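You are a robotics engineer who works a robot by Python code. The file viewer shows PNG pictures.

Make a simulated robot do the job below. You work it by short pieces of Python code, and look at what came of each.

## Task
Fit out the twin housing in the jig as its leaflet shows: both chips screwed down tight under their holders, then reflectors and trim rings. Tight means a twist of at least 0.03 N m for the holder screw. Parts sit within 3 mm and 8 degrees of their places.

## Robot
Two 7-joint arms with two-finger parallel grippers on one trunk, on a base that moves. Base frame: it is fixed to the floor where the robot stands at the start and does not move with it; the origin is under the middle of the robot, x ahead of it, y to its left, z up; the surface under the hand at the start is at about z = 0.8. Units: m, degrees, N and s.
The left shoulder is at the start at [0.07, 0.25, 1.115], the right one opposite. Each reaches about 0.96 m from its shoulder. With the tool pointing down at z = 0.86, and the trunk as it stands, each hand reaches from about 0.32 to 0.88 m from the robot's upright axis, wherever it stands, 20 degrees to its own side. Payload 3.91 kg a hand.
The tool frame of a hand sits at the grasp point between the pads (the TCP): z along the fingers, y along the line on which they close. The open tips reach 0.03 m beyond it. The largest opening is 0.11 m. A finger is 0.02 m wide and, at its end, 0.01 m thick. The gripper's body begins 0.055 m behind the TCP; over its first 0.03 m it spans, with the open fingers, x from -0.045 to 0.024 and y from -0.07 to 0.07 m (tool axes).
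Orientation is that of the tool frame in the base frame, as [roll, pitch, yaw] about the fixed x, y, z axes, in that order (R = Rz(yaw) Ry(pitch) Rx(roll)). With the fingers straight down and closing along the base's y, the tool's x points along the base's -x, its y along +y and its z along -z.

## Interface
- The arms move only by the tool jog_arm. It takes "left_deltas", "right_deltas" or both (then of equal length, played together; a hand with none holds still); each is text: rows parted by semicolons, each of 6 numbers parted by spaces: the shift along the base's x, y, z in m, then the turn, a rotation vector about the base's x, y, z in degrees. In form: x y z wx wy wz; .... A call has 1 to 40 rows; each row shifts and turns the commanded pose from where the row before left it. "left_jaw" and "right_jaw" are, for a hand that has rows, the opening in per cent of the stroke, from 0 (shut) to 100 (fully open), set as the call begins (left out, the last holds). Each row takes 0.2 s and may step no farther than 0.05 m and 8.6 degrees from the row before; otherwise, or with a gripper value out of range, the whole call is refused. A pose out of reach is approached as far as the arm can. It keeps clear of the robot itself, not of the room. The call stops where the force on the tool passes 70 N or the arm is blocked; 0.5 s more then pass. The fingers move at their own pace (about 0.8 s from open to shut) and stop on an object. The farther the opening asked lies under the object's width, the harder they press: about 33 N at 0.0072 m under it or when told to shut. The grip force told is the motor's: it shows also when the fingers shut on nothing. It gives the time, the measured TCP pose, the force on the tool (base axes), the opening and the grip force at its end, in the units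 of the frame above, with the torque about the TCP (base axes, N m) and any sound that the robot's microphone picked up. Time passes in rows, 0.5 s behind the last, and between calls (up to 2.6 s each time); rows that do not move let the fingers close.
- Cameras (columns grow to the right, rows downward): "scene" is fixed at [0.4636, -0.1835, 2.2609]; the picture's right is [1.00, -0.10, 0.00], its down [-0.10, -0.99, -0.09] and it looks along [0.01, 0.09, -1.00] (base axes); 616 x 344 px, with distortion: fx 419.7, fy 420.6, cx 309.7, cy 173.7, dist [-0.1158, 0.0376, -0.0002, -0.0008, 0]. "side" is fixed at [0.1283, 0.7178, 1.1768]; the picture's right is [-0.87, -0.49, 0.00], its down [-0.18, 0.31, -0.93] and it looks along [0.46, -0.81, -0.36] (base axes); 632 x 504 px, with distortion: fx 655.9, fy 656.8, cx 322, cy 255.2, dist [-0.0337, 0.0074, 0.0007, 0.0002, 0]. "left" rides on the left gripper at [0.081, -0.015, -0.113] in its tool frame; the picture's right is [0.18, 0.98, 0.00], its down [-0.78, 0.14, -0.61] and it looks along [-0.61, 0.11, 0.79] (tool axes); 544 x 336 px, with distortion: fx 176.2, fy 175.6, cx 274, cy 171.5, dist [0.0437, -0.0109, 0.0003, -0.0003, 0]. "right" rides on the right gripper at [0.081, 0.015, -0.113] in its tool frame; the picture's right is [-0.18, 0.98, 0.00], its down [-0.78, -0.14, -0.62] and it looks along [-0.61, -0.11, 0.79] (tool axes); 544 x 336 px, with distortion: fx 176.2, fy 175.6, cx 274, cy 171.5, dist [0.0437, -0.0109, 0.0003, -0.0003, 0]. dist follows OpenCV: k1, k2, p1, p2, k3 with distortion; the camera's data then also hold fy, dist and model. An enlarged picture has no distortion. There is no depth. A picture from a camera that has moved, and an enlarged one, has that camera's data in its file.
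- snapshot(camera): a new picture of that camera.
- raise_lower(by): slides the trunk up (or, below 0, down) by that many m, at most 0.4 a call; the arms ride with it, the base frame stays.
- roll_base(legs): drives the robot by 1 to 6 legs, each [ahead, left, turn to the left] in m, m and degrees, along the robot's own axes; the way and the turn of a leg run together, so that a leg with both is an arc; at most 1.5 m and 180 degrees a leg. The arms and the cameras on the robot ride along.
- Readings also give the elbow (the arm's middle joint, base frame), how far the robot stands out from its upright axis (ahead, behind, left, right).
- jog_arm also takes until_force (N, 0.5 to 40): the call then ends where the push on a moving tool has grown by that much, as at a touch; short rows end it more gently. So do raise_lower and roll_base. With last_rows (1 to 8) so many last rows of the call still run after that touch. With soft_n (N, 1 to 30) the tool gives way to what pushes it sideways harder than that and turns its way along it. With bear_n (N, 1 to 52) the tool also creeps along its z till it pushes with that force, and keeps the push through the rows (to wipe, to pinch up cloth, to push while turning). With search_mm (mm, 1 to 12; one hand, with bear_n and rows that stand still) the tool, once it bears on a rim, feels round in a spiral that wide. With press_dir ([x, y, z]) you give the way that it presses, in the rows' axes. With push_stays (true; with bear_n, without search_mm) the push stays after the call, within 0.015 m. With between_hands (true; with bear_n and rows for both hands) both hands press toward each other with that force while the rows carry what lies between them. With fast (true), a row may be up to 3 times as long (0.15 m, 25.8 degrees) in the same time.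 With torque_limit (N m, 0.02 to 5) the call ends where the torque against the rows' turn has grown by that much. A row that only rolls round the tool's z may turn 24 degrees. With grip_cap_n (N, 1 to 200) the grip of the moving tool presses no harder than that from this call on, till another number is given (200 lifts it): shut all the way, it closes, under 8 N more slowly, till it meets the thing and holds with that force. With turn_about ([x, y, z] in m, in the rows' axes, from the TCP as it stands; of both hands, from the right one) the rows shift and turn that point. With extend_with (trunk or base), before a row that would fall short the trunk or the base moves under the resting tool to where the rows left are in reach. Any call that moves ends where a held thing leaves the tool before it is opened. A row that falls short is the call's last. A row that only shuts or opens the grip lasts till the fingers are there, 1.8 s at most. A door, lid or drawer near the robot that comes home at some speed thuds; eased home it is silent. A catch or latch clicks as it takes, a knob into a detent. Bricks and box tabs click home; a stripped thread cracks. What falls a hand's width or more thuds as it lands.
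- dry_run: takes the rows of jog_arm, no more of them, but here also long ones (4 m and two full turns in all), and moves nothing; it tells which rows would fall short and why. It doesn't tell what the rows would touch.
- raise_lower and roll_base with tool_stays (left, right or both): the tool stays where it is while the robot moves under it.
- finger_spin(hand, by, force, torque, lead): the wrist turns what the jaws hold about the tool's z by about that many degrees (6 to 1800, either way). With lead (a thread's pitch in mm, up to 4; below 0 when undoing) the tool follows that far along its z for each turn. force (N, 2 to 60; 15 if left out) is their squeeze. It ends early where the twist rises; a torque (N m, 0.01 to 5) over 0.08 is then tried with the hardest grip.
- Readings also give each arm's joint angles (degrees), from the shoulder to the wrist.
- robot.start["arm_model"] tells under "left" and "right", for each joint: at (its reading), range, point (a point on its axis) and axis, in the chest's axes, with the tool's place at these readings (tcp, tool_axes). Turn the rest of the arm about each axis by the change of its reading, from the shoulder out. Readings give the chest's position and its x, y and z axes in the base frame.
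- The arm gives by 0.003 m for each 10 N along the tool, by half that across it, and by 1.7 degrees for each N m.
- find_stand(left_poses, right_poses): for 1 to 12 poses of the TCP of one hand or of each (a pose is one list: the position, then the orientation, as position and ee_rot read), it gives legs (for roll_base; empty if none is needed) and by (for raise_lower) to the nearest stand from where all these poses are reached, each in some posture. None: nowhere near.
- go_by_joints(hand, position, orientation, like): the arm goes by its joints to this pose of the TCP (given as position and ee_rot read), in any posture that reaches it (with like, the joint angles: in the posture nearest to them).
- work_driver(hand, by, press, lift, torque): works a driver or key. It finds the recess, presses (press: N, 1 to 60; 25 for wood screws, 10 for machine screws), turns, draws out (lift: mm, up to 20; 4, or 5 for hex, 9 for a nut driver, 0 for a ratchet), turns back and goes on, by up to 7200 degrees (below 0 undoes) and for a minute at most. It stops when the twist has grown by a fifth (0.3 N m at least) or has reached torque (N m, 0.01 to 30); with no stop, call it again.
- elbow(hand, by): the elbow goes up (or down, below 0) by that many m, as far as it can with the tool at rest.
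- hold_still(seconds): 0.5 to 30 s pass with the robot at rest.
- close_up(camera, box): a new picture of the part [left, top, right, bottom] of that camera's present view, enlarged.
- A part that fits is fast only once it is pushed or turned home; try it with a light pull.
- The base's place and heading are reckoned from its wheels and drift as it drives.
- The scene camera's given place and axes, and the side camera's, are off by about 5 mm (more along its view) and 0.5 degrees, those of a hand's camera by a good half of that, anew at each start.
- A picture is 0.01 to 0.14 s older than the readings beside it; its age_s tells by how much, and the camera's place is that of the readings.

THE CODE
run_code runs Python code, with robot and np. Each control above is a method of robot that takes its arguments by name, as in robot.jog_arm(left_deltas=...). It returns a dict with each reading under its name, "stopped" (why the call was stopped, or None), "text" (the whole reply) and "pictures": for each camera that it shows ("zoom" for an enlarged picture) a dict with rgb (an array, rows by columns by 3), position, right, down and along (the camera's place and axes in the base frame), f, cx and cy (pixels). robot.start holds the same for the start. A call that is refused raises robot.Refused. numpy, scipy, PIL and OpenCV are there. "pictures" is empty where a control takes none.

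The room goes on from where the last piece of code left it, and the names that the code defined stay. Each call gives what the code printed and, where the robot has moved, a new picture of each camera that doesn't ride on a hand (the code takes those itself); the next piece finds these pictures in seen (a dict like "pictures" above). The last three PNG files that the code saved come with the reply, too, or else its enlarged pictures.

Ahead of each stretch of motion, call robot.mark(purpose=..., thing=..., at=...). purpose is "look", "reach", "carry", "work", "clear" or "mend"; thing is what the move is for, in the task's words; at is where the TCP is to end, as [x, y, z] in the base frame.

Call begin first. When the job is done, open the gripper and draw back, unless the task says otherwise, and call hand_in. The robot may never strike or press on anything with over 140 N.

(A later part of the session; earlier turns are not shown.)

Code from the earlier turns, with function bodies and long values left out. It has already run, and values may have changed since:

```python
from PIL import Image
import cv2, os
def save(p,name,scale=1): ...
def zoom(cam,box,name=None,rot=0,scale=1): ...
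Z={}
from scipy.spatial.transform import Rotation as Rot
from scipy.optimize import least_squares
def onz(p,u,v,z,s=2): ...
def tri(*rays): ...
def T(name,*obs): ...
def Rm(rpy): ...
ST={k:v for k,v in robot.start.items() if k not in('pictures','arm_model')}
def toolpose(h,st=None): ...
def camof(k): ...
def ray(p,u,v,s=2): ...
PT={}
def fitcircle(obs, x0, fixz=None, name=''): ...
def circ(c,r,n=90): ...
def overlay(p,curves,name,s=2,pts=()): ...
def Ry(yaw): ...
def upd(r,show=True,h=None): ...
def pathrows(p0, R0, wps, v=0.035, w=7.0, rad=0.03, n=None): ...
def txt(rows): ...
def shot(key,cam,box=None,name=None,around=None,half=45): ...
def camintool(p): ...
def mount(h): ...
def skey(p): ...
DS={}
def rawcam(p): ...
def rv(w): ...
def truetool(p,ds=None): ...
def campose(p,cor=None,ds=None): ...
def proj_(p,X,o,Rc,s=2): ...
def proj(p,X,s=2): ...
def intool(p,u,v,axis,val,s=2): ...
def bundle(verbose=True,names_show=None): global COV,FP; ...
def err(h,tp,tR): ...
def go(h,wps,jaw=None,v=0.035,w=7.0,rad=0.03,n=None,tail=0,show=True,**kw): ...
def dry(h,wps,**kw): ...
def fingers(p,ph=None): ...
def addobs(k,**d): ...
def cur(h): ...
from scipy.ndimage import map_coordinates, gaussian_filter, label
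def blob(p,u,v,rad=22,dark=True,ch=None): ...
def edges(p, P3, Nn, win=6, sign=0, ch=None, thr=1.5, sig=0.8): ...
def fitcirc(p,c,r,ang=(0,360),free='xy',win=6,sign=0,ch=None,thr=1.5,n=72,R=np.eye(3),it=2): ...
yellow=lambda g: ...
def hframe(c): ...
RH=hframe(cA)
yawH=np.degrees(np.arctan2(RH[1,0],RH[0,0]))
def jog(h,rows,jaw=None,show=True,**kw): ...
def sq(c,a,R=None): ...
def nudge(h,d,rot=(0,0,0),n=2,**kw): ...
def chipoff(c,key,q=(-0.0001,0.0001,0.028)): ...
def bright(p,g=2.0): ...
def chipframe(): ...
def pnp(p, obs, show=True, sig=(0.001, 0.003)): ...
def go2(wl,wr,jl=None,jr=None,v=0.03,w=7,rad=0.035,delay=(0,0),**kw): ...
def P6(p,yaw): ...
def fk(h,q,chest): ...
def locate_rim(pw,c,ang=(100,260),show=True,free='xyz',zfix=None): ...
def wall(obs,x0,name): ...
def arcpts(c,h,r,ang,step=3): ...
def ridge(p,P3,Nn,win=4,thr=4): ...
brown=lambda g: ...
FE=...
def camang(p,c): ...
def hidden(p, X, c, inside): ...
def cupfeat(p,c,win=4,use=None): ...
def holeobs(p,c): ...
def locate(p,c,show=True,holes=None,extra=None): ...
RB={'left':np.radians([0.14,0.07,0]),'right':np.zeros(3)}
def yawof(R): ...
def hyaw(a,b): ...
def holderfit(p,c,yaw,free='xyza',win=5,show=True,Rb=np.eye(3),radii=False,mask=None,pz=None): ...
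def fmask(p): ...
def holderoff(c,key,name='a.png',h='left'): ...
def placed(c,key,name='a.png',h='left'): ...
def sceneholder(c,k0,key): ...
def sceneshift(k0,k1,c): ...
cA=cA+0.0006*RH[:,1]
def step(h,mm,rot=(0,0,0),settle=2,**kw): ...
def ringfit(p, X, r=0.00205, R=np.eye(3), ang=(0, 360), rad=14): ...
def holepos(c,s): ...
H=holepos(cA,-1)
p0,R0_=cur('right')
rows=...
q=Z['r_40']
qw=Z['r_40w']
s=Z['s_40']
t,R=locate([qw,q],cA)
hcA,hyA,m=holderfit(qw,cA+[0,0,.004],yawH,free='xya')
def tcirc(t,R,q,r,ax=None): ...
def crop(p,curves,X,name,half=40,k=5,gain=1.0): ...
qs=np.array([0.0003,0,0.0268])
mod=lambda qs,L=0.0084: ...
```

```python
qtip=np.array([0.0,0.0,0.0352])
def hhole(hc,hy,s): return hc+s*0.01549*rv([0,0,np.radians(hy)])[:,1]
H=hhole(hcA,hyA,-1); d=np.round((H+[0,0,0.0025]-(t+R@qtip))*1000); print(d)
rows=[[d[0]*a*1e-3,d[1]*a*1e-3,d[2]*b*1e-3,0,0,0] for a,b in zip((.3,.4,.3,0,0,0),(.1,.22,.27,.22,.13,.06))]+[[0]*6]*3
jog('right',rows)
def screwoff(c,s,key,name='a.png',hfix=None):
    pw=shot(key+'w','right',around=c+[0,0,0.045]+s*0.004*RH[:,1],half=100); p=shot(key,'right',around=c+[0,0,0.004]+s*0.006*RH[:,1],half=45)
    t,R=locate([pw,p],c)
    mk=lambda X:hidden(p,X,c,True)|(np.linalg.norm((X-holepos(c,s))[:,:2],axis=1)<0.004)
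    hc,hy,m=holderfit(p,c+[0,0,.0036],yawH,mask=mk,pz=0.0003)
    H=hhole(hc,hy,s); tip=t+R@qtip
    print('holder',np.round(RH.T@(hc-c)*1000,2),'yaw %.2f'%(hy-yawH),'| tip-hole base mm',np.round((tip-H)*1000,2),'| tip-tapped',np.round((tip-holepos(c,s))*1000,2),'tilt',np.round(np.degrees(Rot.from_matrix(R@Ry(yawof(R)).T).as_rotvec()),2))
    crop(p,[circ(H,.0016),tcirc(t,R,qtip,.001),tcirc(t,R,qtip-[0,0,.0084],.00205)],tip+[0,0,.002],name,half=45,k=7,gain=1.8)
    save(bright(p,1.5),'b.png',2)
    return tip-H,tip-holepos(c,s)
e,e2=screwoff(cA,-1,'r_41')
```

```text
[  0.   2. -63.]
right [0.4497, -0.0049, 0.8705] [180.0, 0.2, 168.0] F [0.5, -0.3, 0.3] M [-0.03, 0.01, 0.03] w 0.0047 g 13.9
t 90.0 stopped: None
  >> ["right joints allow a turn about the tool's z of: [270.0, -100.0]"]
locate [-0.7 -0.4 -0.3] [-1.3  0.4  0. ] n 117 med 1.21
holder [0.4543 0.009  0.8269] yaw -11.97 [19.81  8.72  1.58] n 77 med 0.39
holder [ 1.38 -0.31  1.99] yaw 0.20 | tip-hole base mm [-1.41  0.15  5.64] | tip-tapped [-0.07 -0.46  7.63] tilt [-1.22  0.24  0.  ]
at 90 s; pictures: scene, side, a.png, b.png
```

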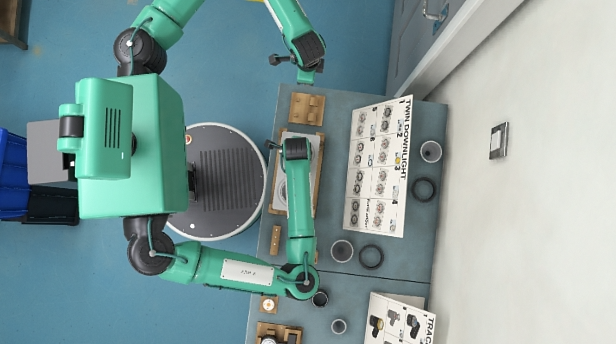

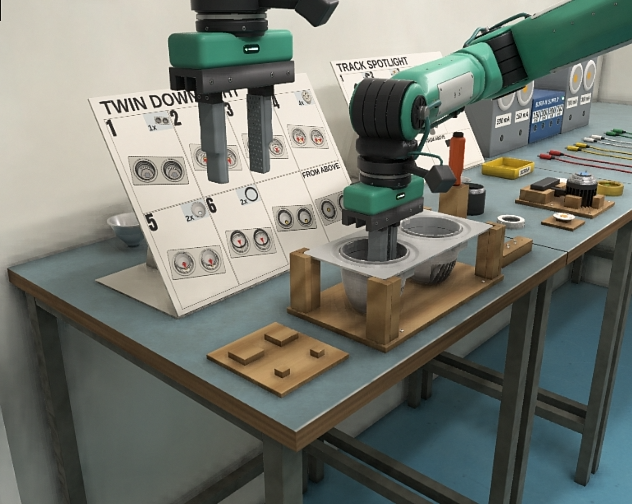

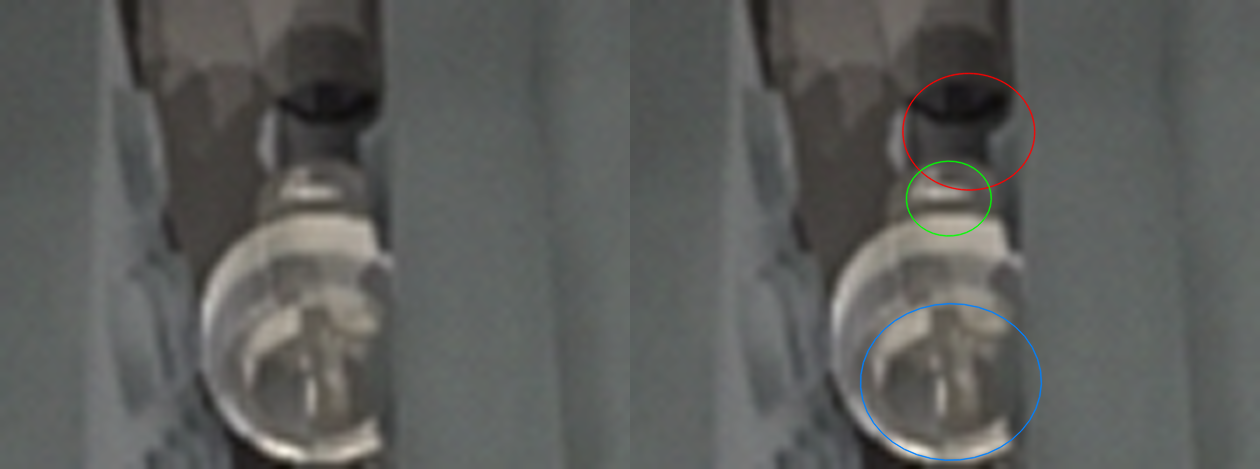

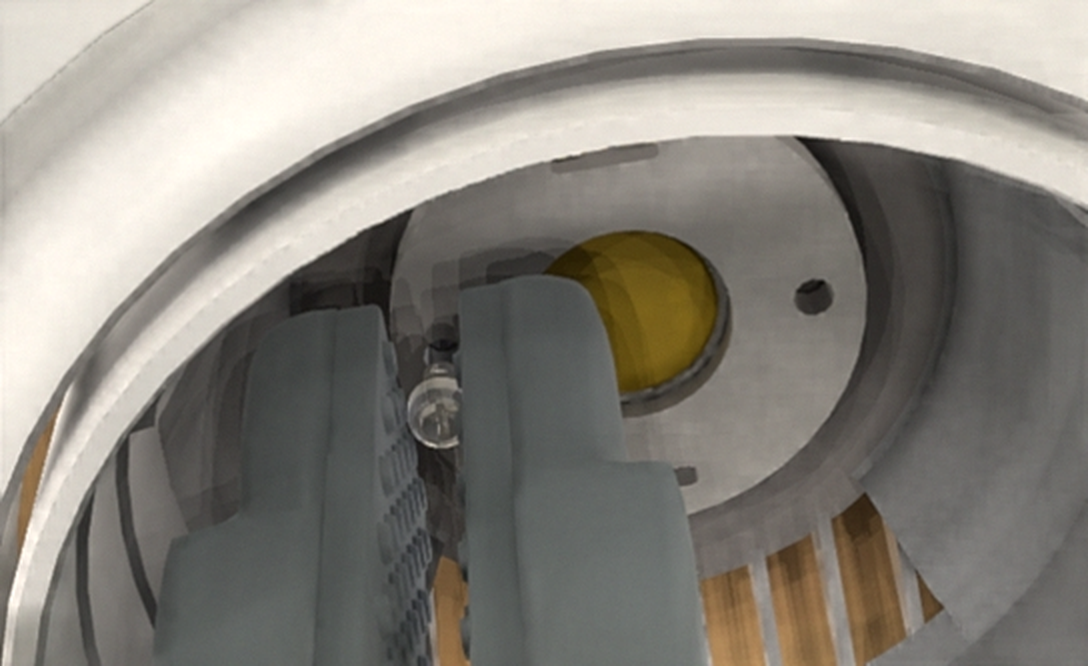

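```python
def coarse(p,c):
    # translation that puts the rim and groove circles on the strongest edges
    g=gaussian_filter(p['rgb'].astype(float).mean(2),1.0); a0=camang(p,c); Xs=[];Ns=[]
    for n,w_ in(('rim',75),('groove',110)):
        X,N=arcpts(c,*FE[n],(a0-w_,a0+w_),4); ok=~hidden(p,X,c,False); Xs.append(X[ok]); Ns.append(N[ok])
    X=np.vstack(Xs); N=np.vstack(Ns); o,Rc=campose(p); best=(-1e9,None)
    gr=np.arange(-0.003,0.00301,0.0004)
    for dx in gr:
        for dy in gr:
            for dz in np.arange(-0.003,0.00301,0.00075):
                d=np.array([dx,dy,dz]); a=proj_(p,X+0.0004*N,o+d,Rc)/2-.5; b=proj_(p,X-0.0004*N,o+d,Rc)/2-.5
                v=np.clip(map_coordinates(g,[a[:,1],a[:,0]],order=1,mode='nearest')-map_coordinates(g,[b[:,1],b[:,0]],order=1,mode='nearest'),-40,40).mean()
                if v>best[0]: best=(v,d)
    return best[1]
def locate(p,c,show=True):
    ps=p if isinstance(p,list) else [p]; [rawcam(x) for x in ps]; k=ps[0]['_k']; pri=RB[ps[0]['cam']]
    DS[k]=np.concatenate([np.zeros(3),pri]); DS[k][:3]=coarse(ps[0],c)
    for win,sr in((3,0.0003),(2.5,0.001),(2,0.0012)):
        data=[(x,cupfeat(x,c,win)) for x in ps]
        def res(d):
            out=[]
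            for x,fe in data:
                o,Rc=campose(x,None,d)
                for n,N,E,nn in fe: out+=list(((proj_(x,c+[0,0,FE[n][0]]+FE[n][1]*N,o,Rc)-E)*nn).sum(1)/0.7)
            return np.array(out+list(d[:3]/0.002)+list((d[3:]-pri)/sr))
        n=len(res(DS[k]))-6
        def rho(z):
            r=np.empty((3,len(z))); r[0]=np.log1p(z); r[1]=1/(1+z); r[2]=-1/(1+z)**2; r[0,n:]=z[n:]; r[1,n:]=1; r[2,n:]=0; return r
        s=least_squares(res,DS[k],x_scale=1e-3,loss=rho); DS[k]=s.x
    if show: print('locate',np.round(s.x[:3]*1000,1),np.round(np.degrees(s.x[3:]),2),'n',len(s.fun),'med',np.round(np.median(np.abs(s.fun)),2))
    return truetool(ps[0])
e,e2=screwoff(cA,-1,'r_41')
overlay(bright(Z['r_41w'],1.4),[arcpts(cA,*FE[n],(0,361))[0] for n in FE],'c.png')
```

```text
locate [-1.7 -0.5 -0.6] [ 0.05 -0.13  0.  ] n 221 med 0.45
holder [0.4529 0.0099 0.8286] yaw -12.40 [19.81  8.72  1.58] n 75 med 0.37
holder [-0.15  0.28  3.67] yaw -0.23 | tip-hole base mm [-0.64 -0.06  3.72] | tip-tapped [-0.79  0.25  7.39] tilt [ 0.13 -0.29 -0.  ]
at 90 s; pictures: a.png, b.png, c.png
```

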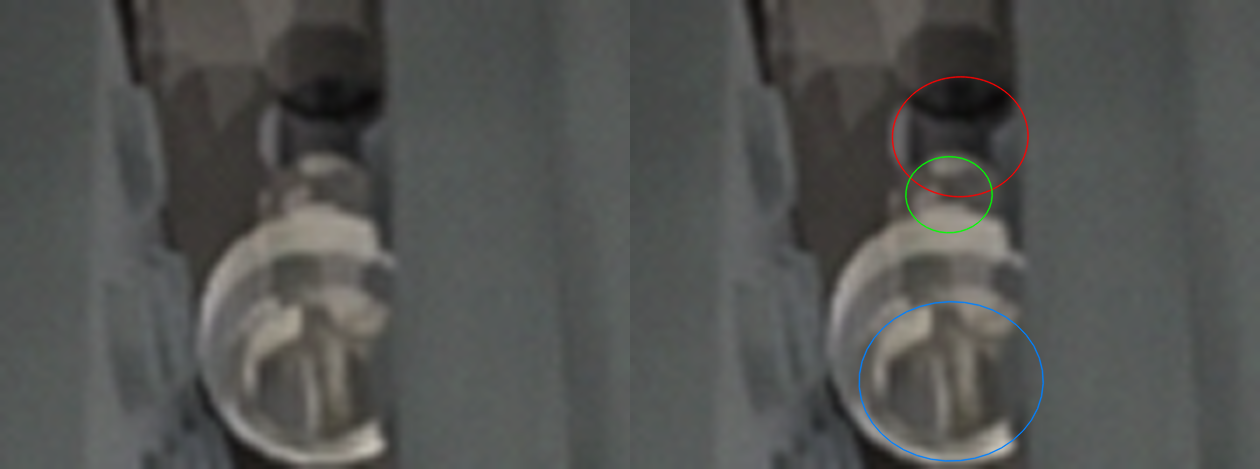

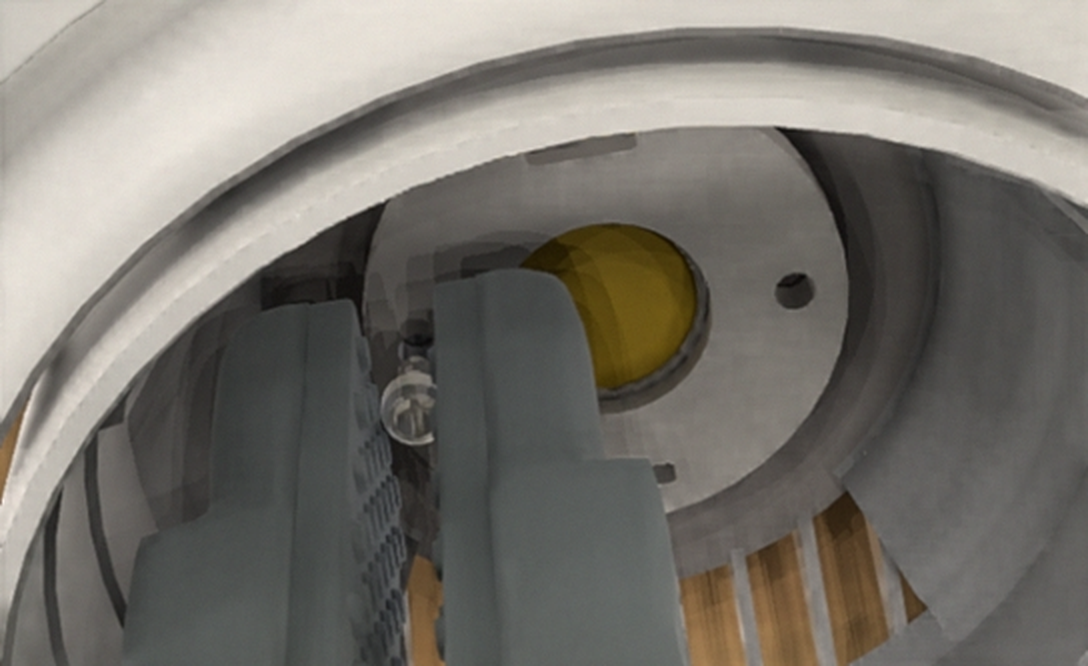

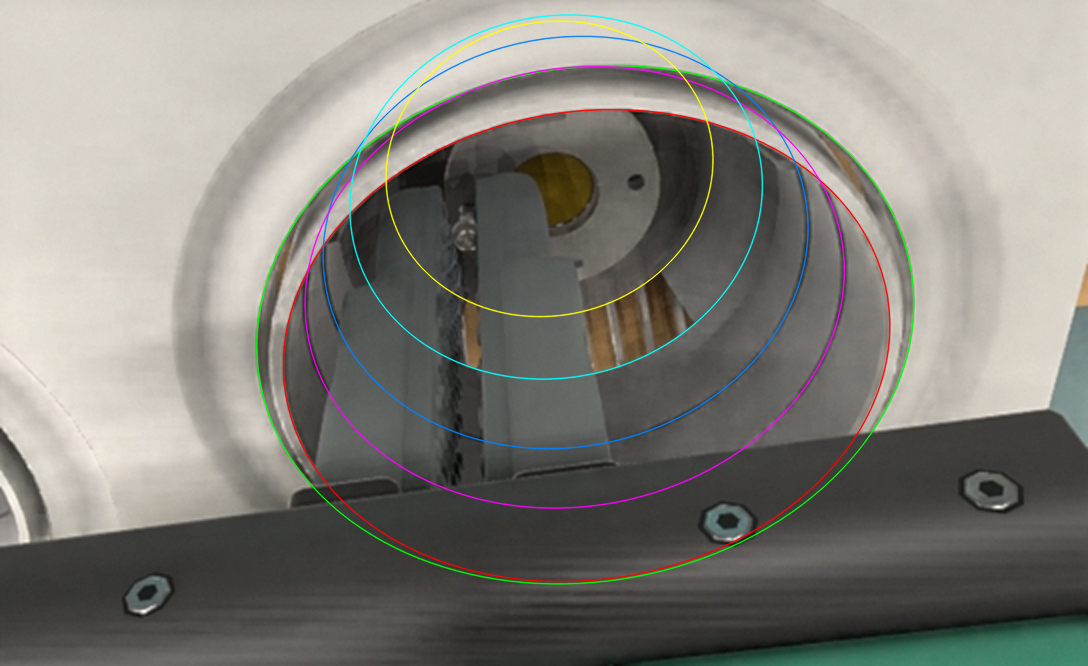

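```python
RB['right']=np.radians([0.05,-0.12,0])
step('right',(1,0,-2),(0,0.5,0),settle=3)
e,e2=screwoff(cA,-1,'r_42')
```

```text
right [0.4499, -0.0046, 0.868] [-179.9, -0.4, 168.0] F [-0.7, 0.2, 0.1] M [0.03, -0.01, 0.01] w 0.0047 g 14.3
t 91.1 stopped: None
  >> ["right joints allow a turn about the tool's z of: [270.0, -100.0]"]
locate [-0.5 -1.3 -0.7] [ 0.08 -0.17  0.  ] n 222 med 0.4
holder [0.453  0.0099 0.8285] yaw -12.42 [19.81  8.72  1.58] n 77 med 0.32
holder [-0.08  0.27  3.56] yaw -0.25 | tip-hole base mm [-0.92 -0.23  2.74] | tip-tapped [-1.01  0.07  6.3 ] tilt [0.12 0.22 0.  ]
at 91 s; pictures: scene, side, a.png, b.png
```

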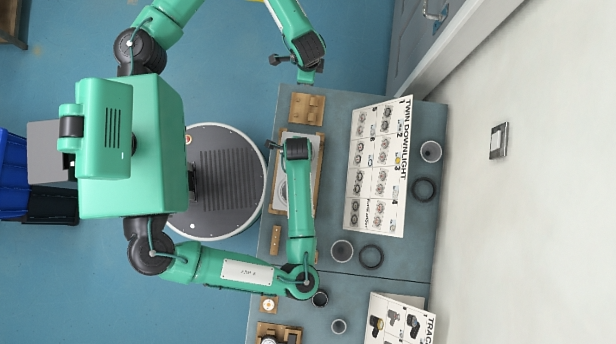

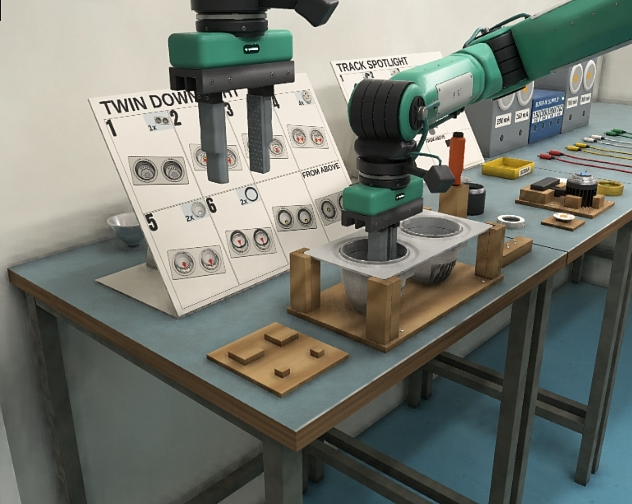

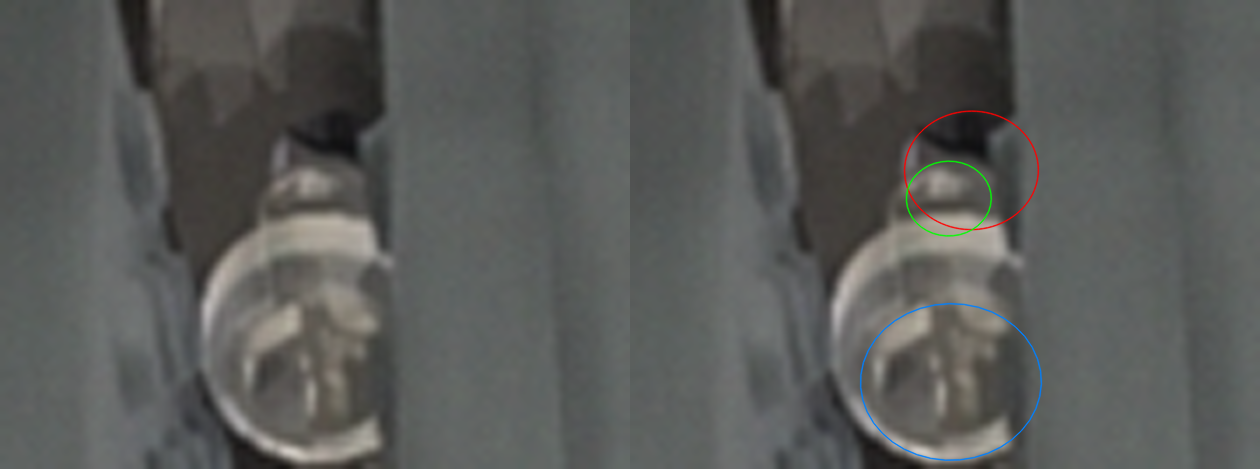

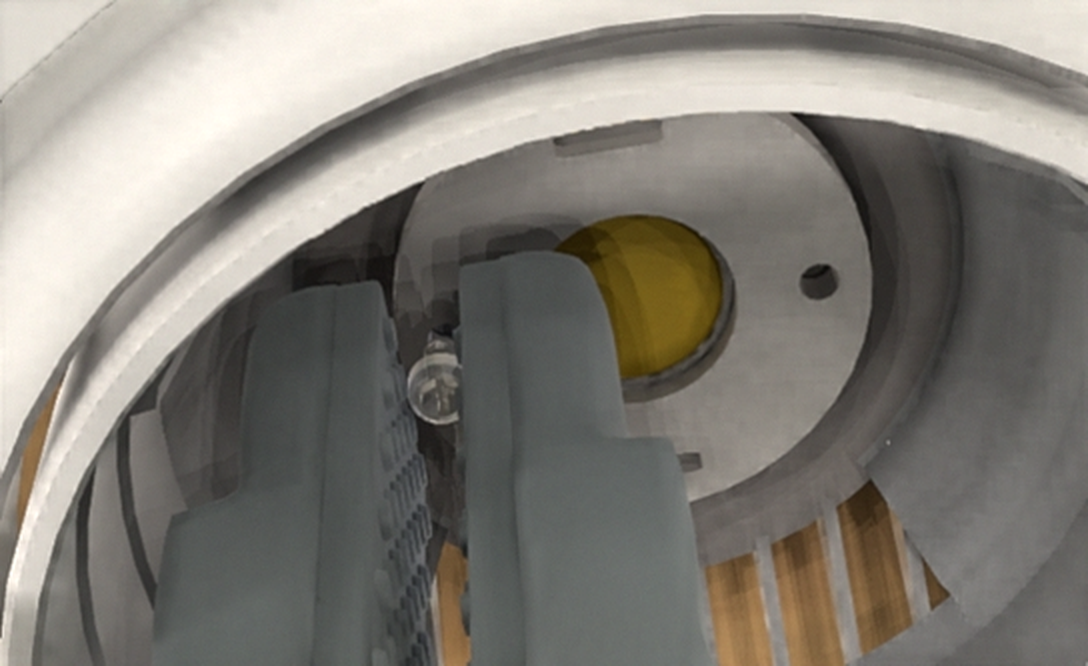

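```python
print(ST['chest position'],ST['chest axes'])
step('right',(1,0,-1),settle=3)
print(ST['chest position'],ST['chest axes'])
e,e2=screwoff(cA,-1,'r_43')
```

```text
[0.005, 0.0012, 1.246] [[1.0, 0.0, -0.0038], [0.0, 1.0, -0.0009], [0.0038, 0.0009, 1.0]]
right [0.4505, -0.0048, 0.8671] [-179.9, -0.4, 168.0] F [0.3, -0.3, 0.2] M [-0.01, 0.02, -0.03] w 0.0047 g 14.4
t 92.0 stopped: None
  >> ["right joints allow a turn about the tool's z of: [270.0, -100.0]"]
[0.005, 0.0012, 1.246] [[1.0, 0.0, -0.0038], [0.0, 1.0, -0.0009], [0.0038, 0.0009, 1.0]]
locate [-1.3 -0.5 -0.7] [ 0.03 -0.12  0.  ] n 218 med 0.39
holder [0.453  0.0099 0.8285] yaw -12.34 [19.81  8.72  1.58] n 73 med 0.30
holder [-0.1   0.29  3.63] yaw -0.18 | tip-hole base mm [-0.49  0.7   1.44] | tip-tapped [-0.57  1.01  5.07] tilt [0.12 0.23 0.  ]
at 92 s; pictures: scene, side, a.png, b.png
```

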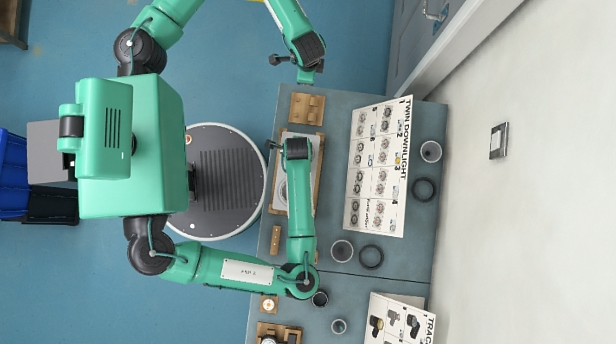

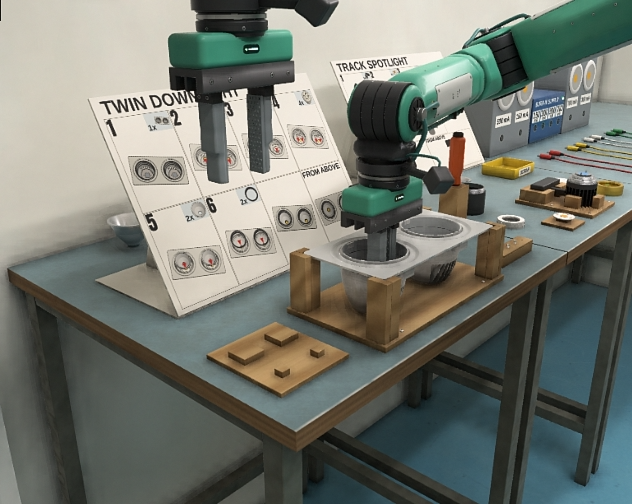

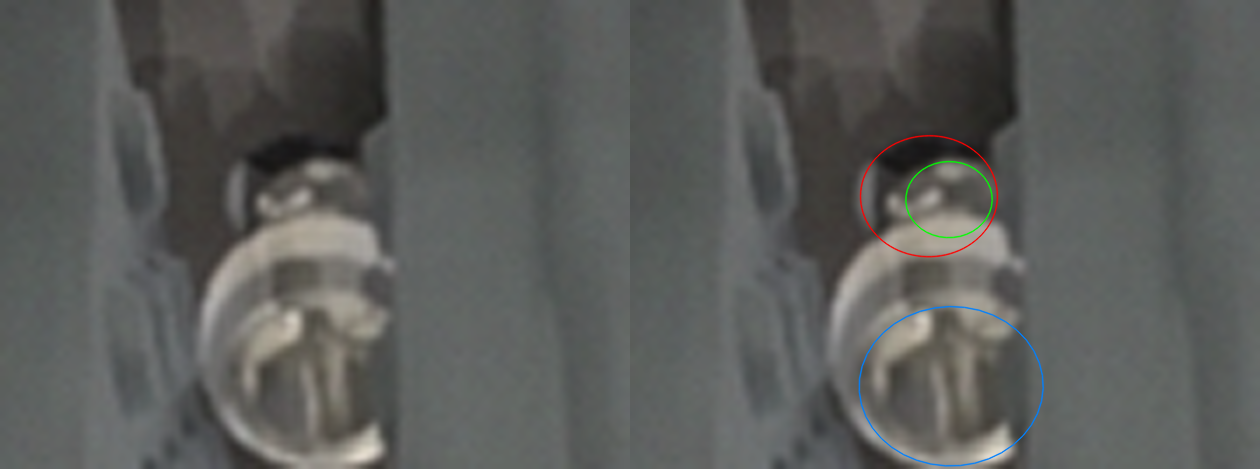

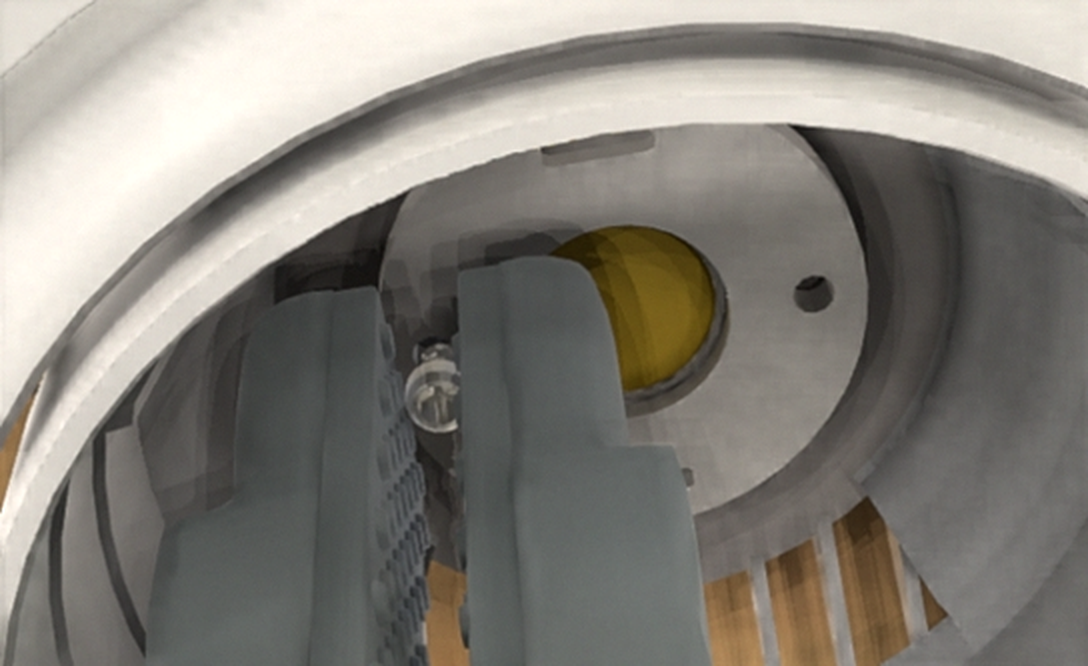

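```python
j0=np.array(ST['right_joint angles'])
step('right',(0.3,-0.6,0),settle=3); print(j0,np.array(ST['right_joint angles'])-j0,ST['chest position'])
e,e2=screwoff(cA,-1,'r_44')
```

```text
right [0.4499, -0.006, 0.8657] [-179.9, -0.4, 168.0] F [0.2, -0.9, 0.8] M [-0.04, -0.05, 0.03] w 0.0047 g 14.7
t 92.9 stopped: None
  >> ["right joints allow a turn about the tool's z of: [270.0, -100.0]"]
[  65.6   20.8  -92.2  107.7 -114.9   86.8  -80. ] [-0.1  0.2  0.   0.  -0.1 -0.1 -0.1] [0.0051, 0.0012, 1.246]
locate [-1.3 -1.3 -1.8] [ 0.14 -0.14  0.  ] n 209 med 0.45
holder [0.453  0.0099 0.8285] yaw -12.18 [19.81  8.72  1.58] n 79 med 0.36
holder [-0.06  0.27  3.61] yaw -0.01 | tip-hole base mm [ 0.13 -0.87  0.8 ] | tip-tapped [ 0.12 -0.59  4.41] tilt [0.12 0.22 0.  ]
at 93 s; pictures: scene, side, a.png, b.png
```

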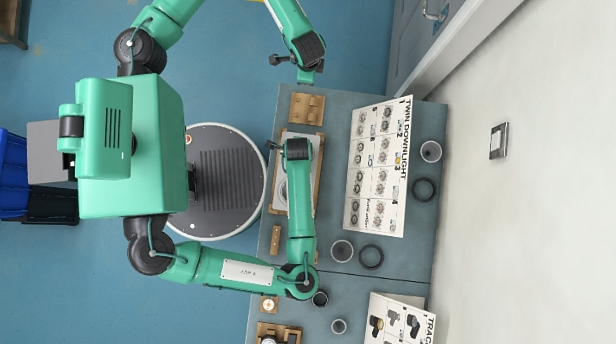

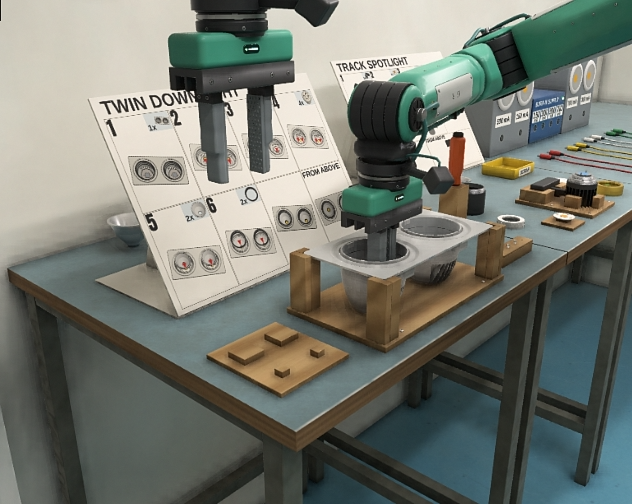

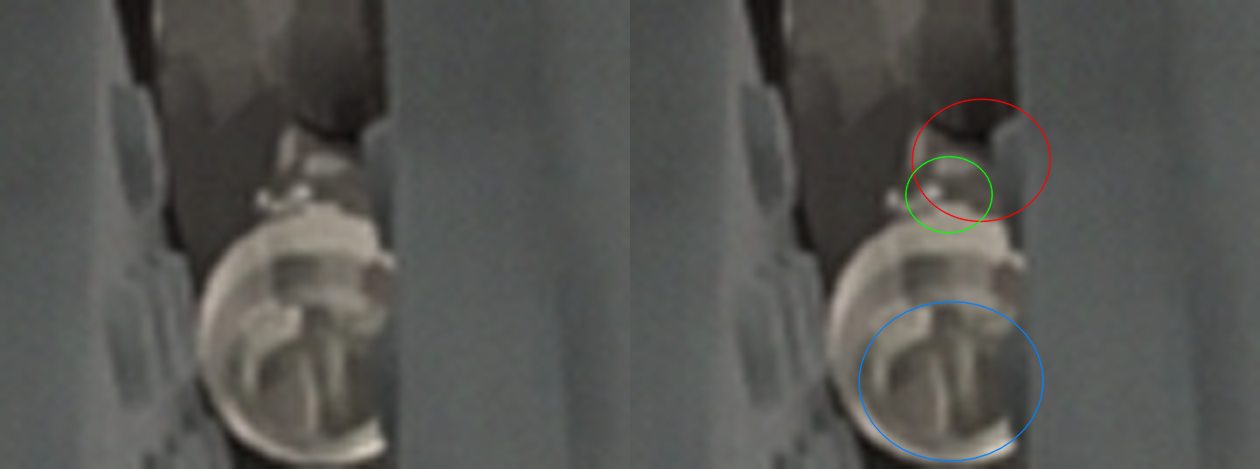

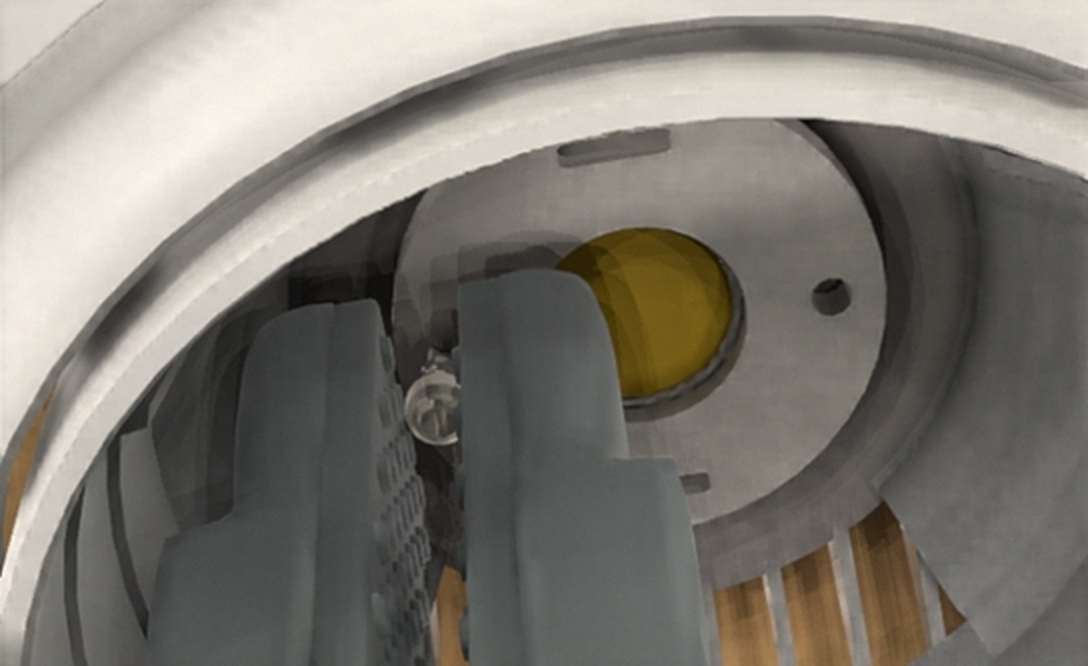

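```python
rows=[[-0.0002,0.00065,0,0,0,0]]+[[0,0,-0.0006,0,0,0]]*9
jog('right',rows,until_force=3)
e,e2=screwoff(cA,-1,'r_45')
```

```text
right [0.45, -0.0052, 0.8615] [180.0, -0.2, 167.9] F [0.2, -1.3, 2.3] M [-0.01, -0.02, 0.04] w 0.0047 g 14.2
t 95.6 stopped: stopped in row 10 (right hand): the force on the tool changed by as much as was asked; the commanded pose now lies on the row's line, as far along as the tool got
  >> ["right joints allow a turn about the tool's z of: [270.0, -100.0]", "stopped in row 10 (right hand): the force on the tool changed by as much as was asked; the commanded pose now lies on the row's line, as far along as the tool got"]
locate [-1.9  0.  -0.4] [ 0.11 -0.02  0.  ] n 206 med 0.48
holder [0.4533 0.0103 0.8285] yaw -11.67 [19.81  8.72  1.58] n 70 med 0.28
holder [0.16 0.7  3.64] yaw 0.50 | tip-hole base mm [-0.3  -0.59 -3.61] | tip-tapped [0.14 0.04 0.02] tilt [0.12 0.2  0.  ]
at 96 s; pictures: scene, side, a.png, b.png
```

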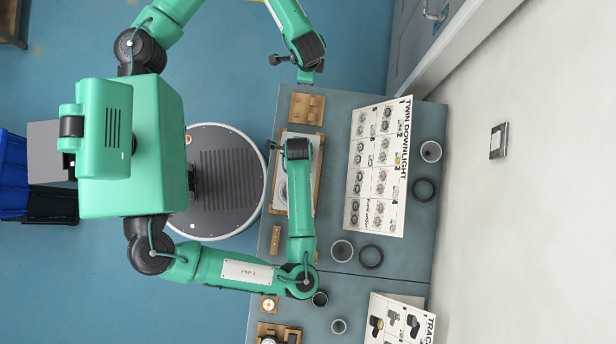

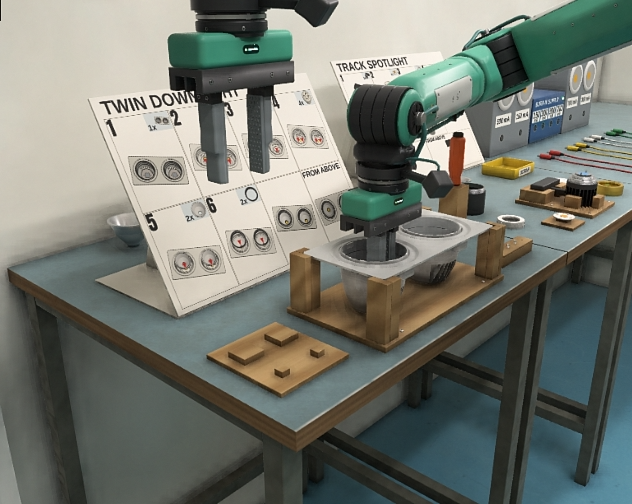

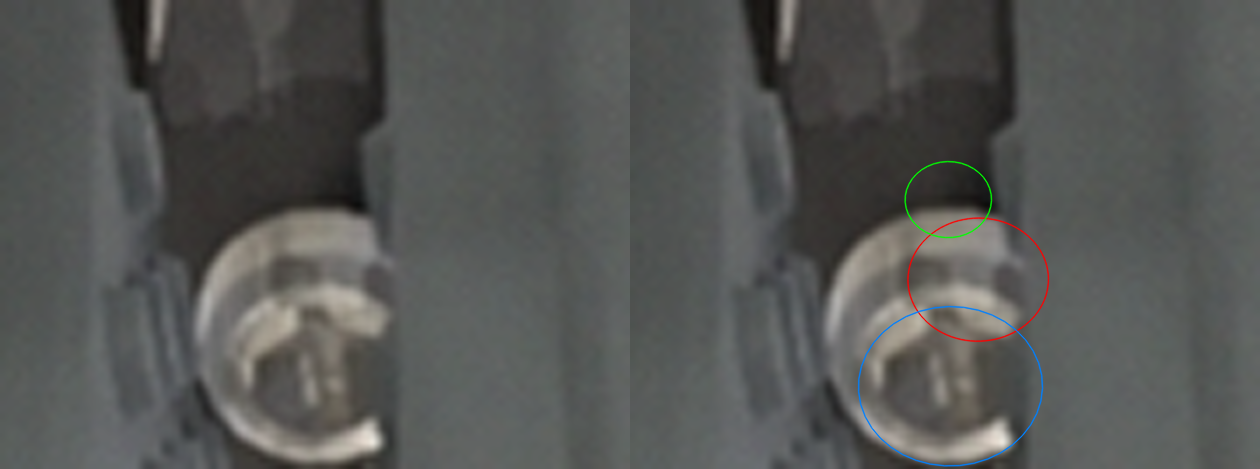

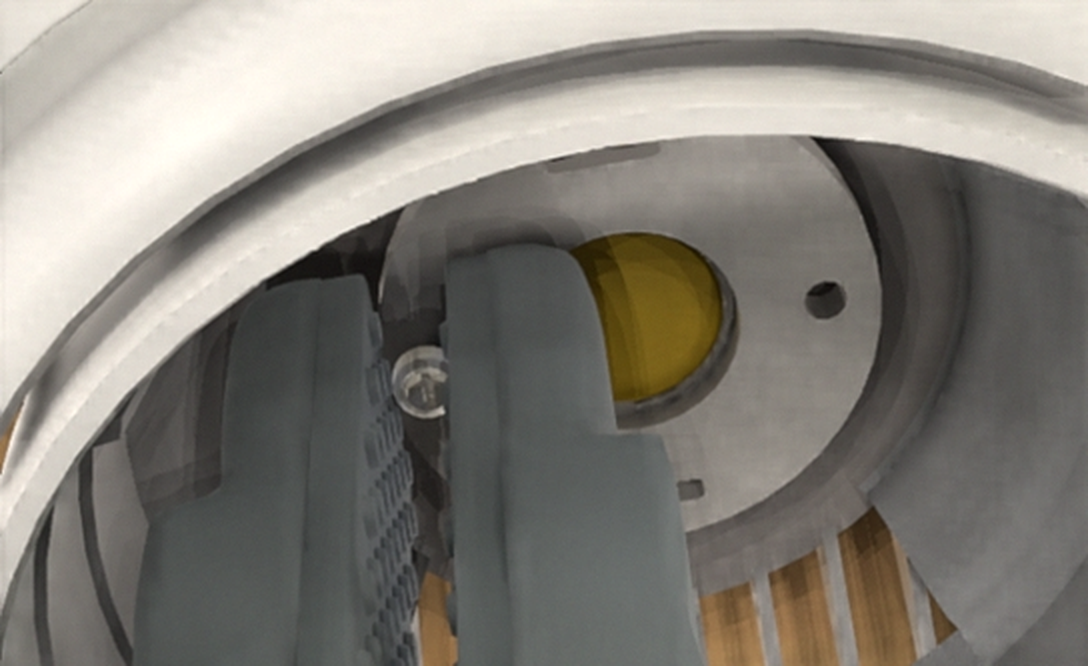

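```python
H=holepos(cA,-1)
robot.mark(purpose='clear',thing='holder screw',at=[float(H[0]),float(H[1]),0.895])
rows=[[0,0,0,0,0,0]]*2+[[0,0,z,0,0,0] for z in(0.001,0.004,0.01,0.012,0.006,0.002)]
jog('right',rows,jaw=0.0085)
def screwlook(c,key,ss=(-1,1)):
    pw=shot(key+'w','right',around=c+[0,0,0.04],half=85); p=shot(key,'right',around=c+[0,0,0.004],half=45)
    t,R=locate([pw,p],c)
    mk=lambda X:hidden(p,X,c,True)|np.any([np.linalg.norm((X-holepos(c,s))[:,:2],axis=1)<0.006 for s in ss],0)
    hc,hy,m=holderfit(p,c+[0,0,.0036],yawH,mask=mk,pz=0.0003); print('holder',np.round(RH.T@(hc-c)*1000,2),'yaw %.2f'%(hy-yawH))
    for s in ss:
        X=holepos(c,s)+[0,0,.0081]; uv,sc=ringfit(p,X); print('screw',s,'top offset (if 8.1 high)',np.round(RH.T@(onz(p,*uv,X[2])-X)*1000,2),round(sc))
    overlay(bright(p,1.3),[circ(holepos(c,s)+[0,0,.0081],.00205) for s in ss],'a.png'); return hc,hy
hcA,hyA=screwlook(cA,'r_46',(-1,))
```

```text
right [0.4509, -0.0049, 0.8974] [180.0, -0.4, 168.0] F [0.6, 0.2, 0.0] M [0.01, 0.02, 0.04] w 0.0087 g 0.1
t 97.6 stopped: None
  >> ["right joints allow a turn about the tool's z of: [270.0, -100.0]"]
locate [-1.5  0.1 -0.8] [ 0.07 -0.26  0.  ] n 256 med 0.38
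holder [0.4529 0.0093 0.8283] yaw -10.93 [19.81  8.72  1.58] n 129 med 0.31
holder [-0.05 -0.33  3.41] yaw 1.24
screw -1 top offset (if 8.1 high) [-0.02  0.12  0.  ] 73
at 98 s; pictures: scene, side, a.png
```

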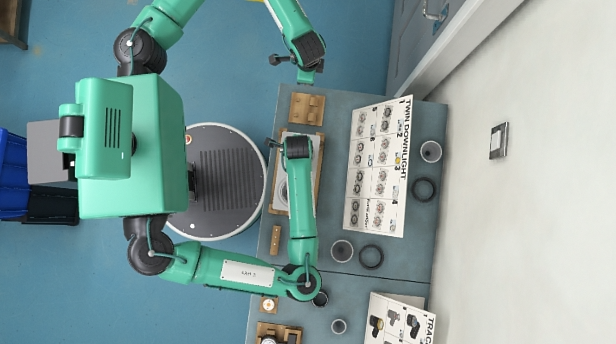

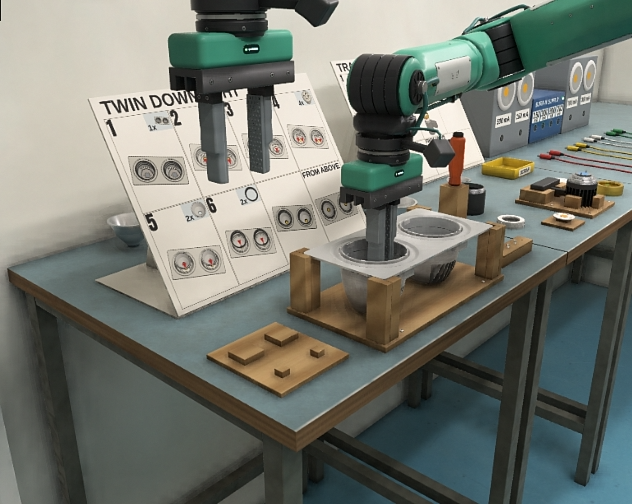

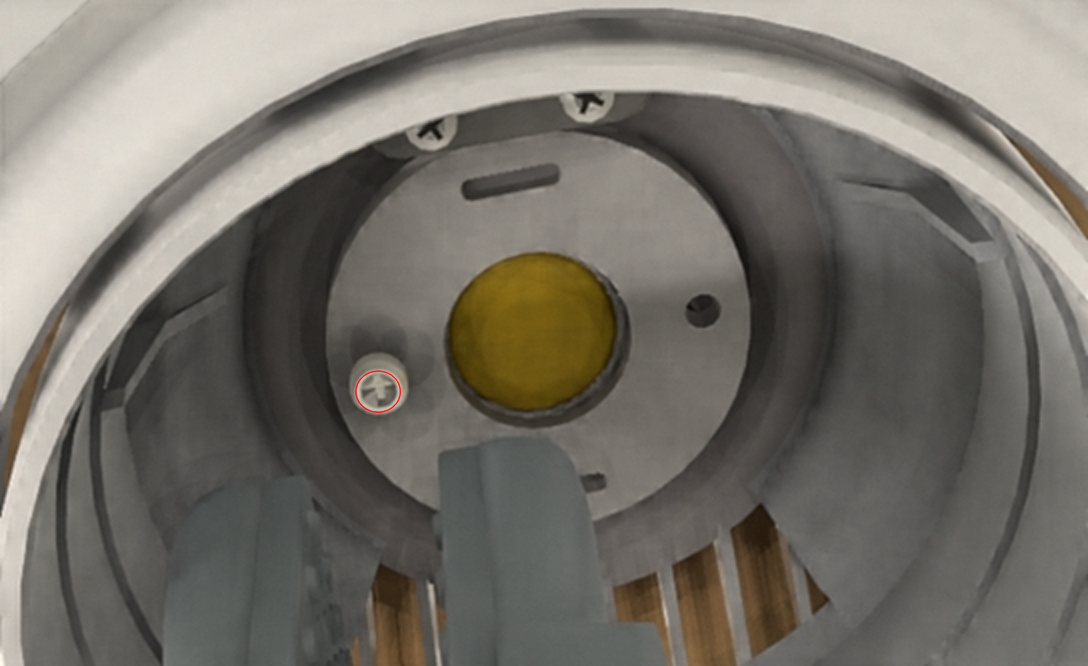

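```python
def toscrew(n):
    sc=PT[n]; t,R=cur('right')
    robot.mark(purpose='reach',thing='holder screw',at=[float(sc[0]),float(sc[1]),float(sc[2]+0.027)])
    wps=[([t[0],t[1],0.94],R),([sc[0],sc[1],0.935],R),([sc[0],sc[1],sc[2]+0.033],R)]
    dry('right',wps,v=0.032)
    go('right',wps,jaw=0.014,v=0.032,tail=2)
toscrew('s3')
q=shot('r_47','right',around=PT['s3'],half=50,name='a.png')
print([ (n,proj(q,PT[n]),proj(q,PT[n]-[0,0,.0055])) for n in('s4','s3','s2')])
```

```text
every row is in reach
right [0.3453, -0.2865, 0.8583] [180.0, -0.5, 168.0] F [-0.4, 0.1, -0.5] M [-0.01, 0.0, -0.01] w 0.0139 g 0.0
t 102.1 stopped: None
  >> ["right joints allow a turn about the tool's z of: [280.0, -80.0]"]
true [ 0.3458 -0.2862  0.8584] err mm [ 2.46 -0.7   1.21] deg [-0.08  0.26 -0.12]
[('s4', array([286.7598, 371.9539]), array([292.8597, 343.058 ])), ('s3', array([542.2765, 330.6622]), array([542.132 , 302.3657])), ('s2', array([806.4069, 288.1587]), array([799.614 , 260.5049]))]
at 102 s; pictures: scene, side, a.png
```

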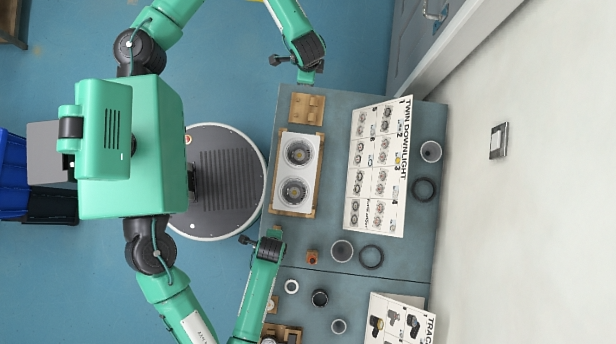

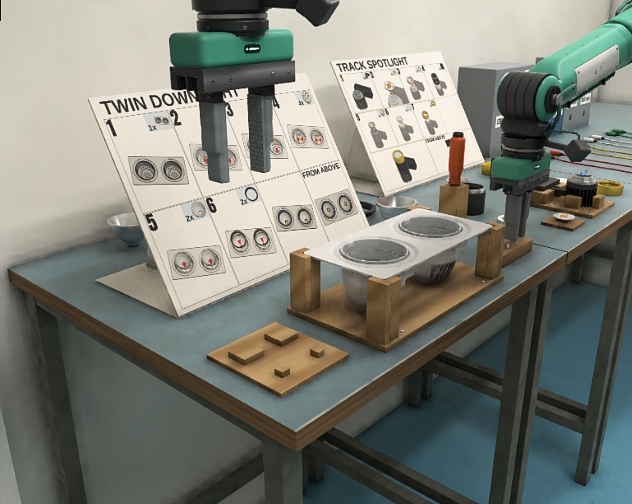

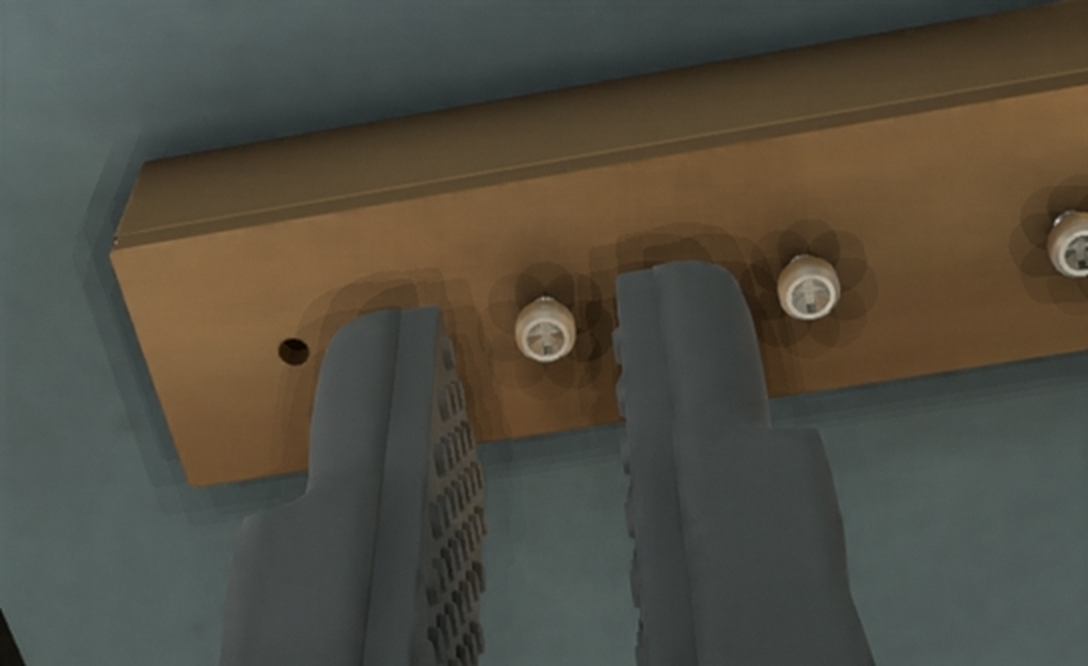

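```python
GONE=['s4']
def rackpose(key,n):
    q=shot(key,'right',around=PT[n]+(0.012*RH[:,1] if n=='s4' else -0.012*RH[:,1] if n=='s1' else 0),half=56); ob=[]
    rawcam(q); DS.pop(q['_k'],None)
    X=PT[n]; uv,sc=ringfit(q,X,rad=16); sh=uv-proj(q,X); ob.append((X,*uv))
    for m in('s1','s2','s3','s4'):
        if m==n: continue
        X=PT[m]-([0,0,.0055] if m in GONE else [0,0,0]); u,v=proj(q,X)+sh
        if not(30<u<1058 and 30<v<636) or hidden(q,X[None],cA,False)[0]: continue
        ob.append((X,*(blob(q,u,v,rad=26) if m in GONE else ringfit(q,X,rad=16)[0])))
    t,R=pnp(q,ob); qq=R.T@(PT[n]-t); print(len(ob),'screw top in tool',np.round(qq*1000,2))
    overlay(q,fingers(q)+[circ(o[0],.002) for o in ob],'a.png'); return qq,R
qq,R=rackpose('r_47','s3')
d=R@(qq-[0,0,0.027])*1000; print(d)
step('right',d,(0,-0.25,0))
qq,R=rackpose('r_48','s3')
```

```text
pnp [-0.34 -0.18 -1.18] [ 0.04 -0.01  0.02] res [-0.4  0.   0.2 -0.1 -0.5  0.2  0.6 -0.2]
4 screw top in tool [ 2.26  0.26 34.51]
[-2.2116  0.7365 -7.4974]
right [0.3425, -0.2851, 0.8512] [180.0, 0.0, 168.0] F [0.3, 0.5, 0.2] M [0.01, -0.01, 0.01] w 0.0139 g 0.0
t 103.1 stopped: None
  >> ["right joints allow a turn about the tool's z of: [280.0, -80.0]"]
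pnp [-0.4  -0.39 -0.47] [ 0.05 -0.01 -0.02] res [-0.5 -0.2  0.2 -0.1 -0.2  0.4  0.4 -0.2]
4 screw top in tool [-1.01 -0.06 26.84]
at 103 s; pictures: scene, side, a.png
```

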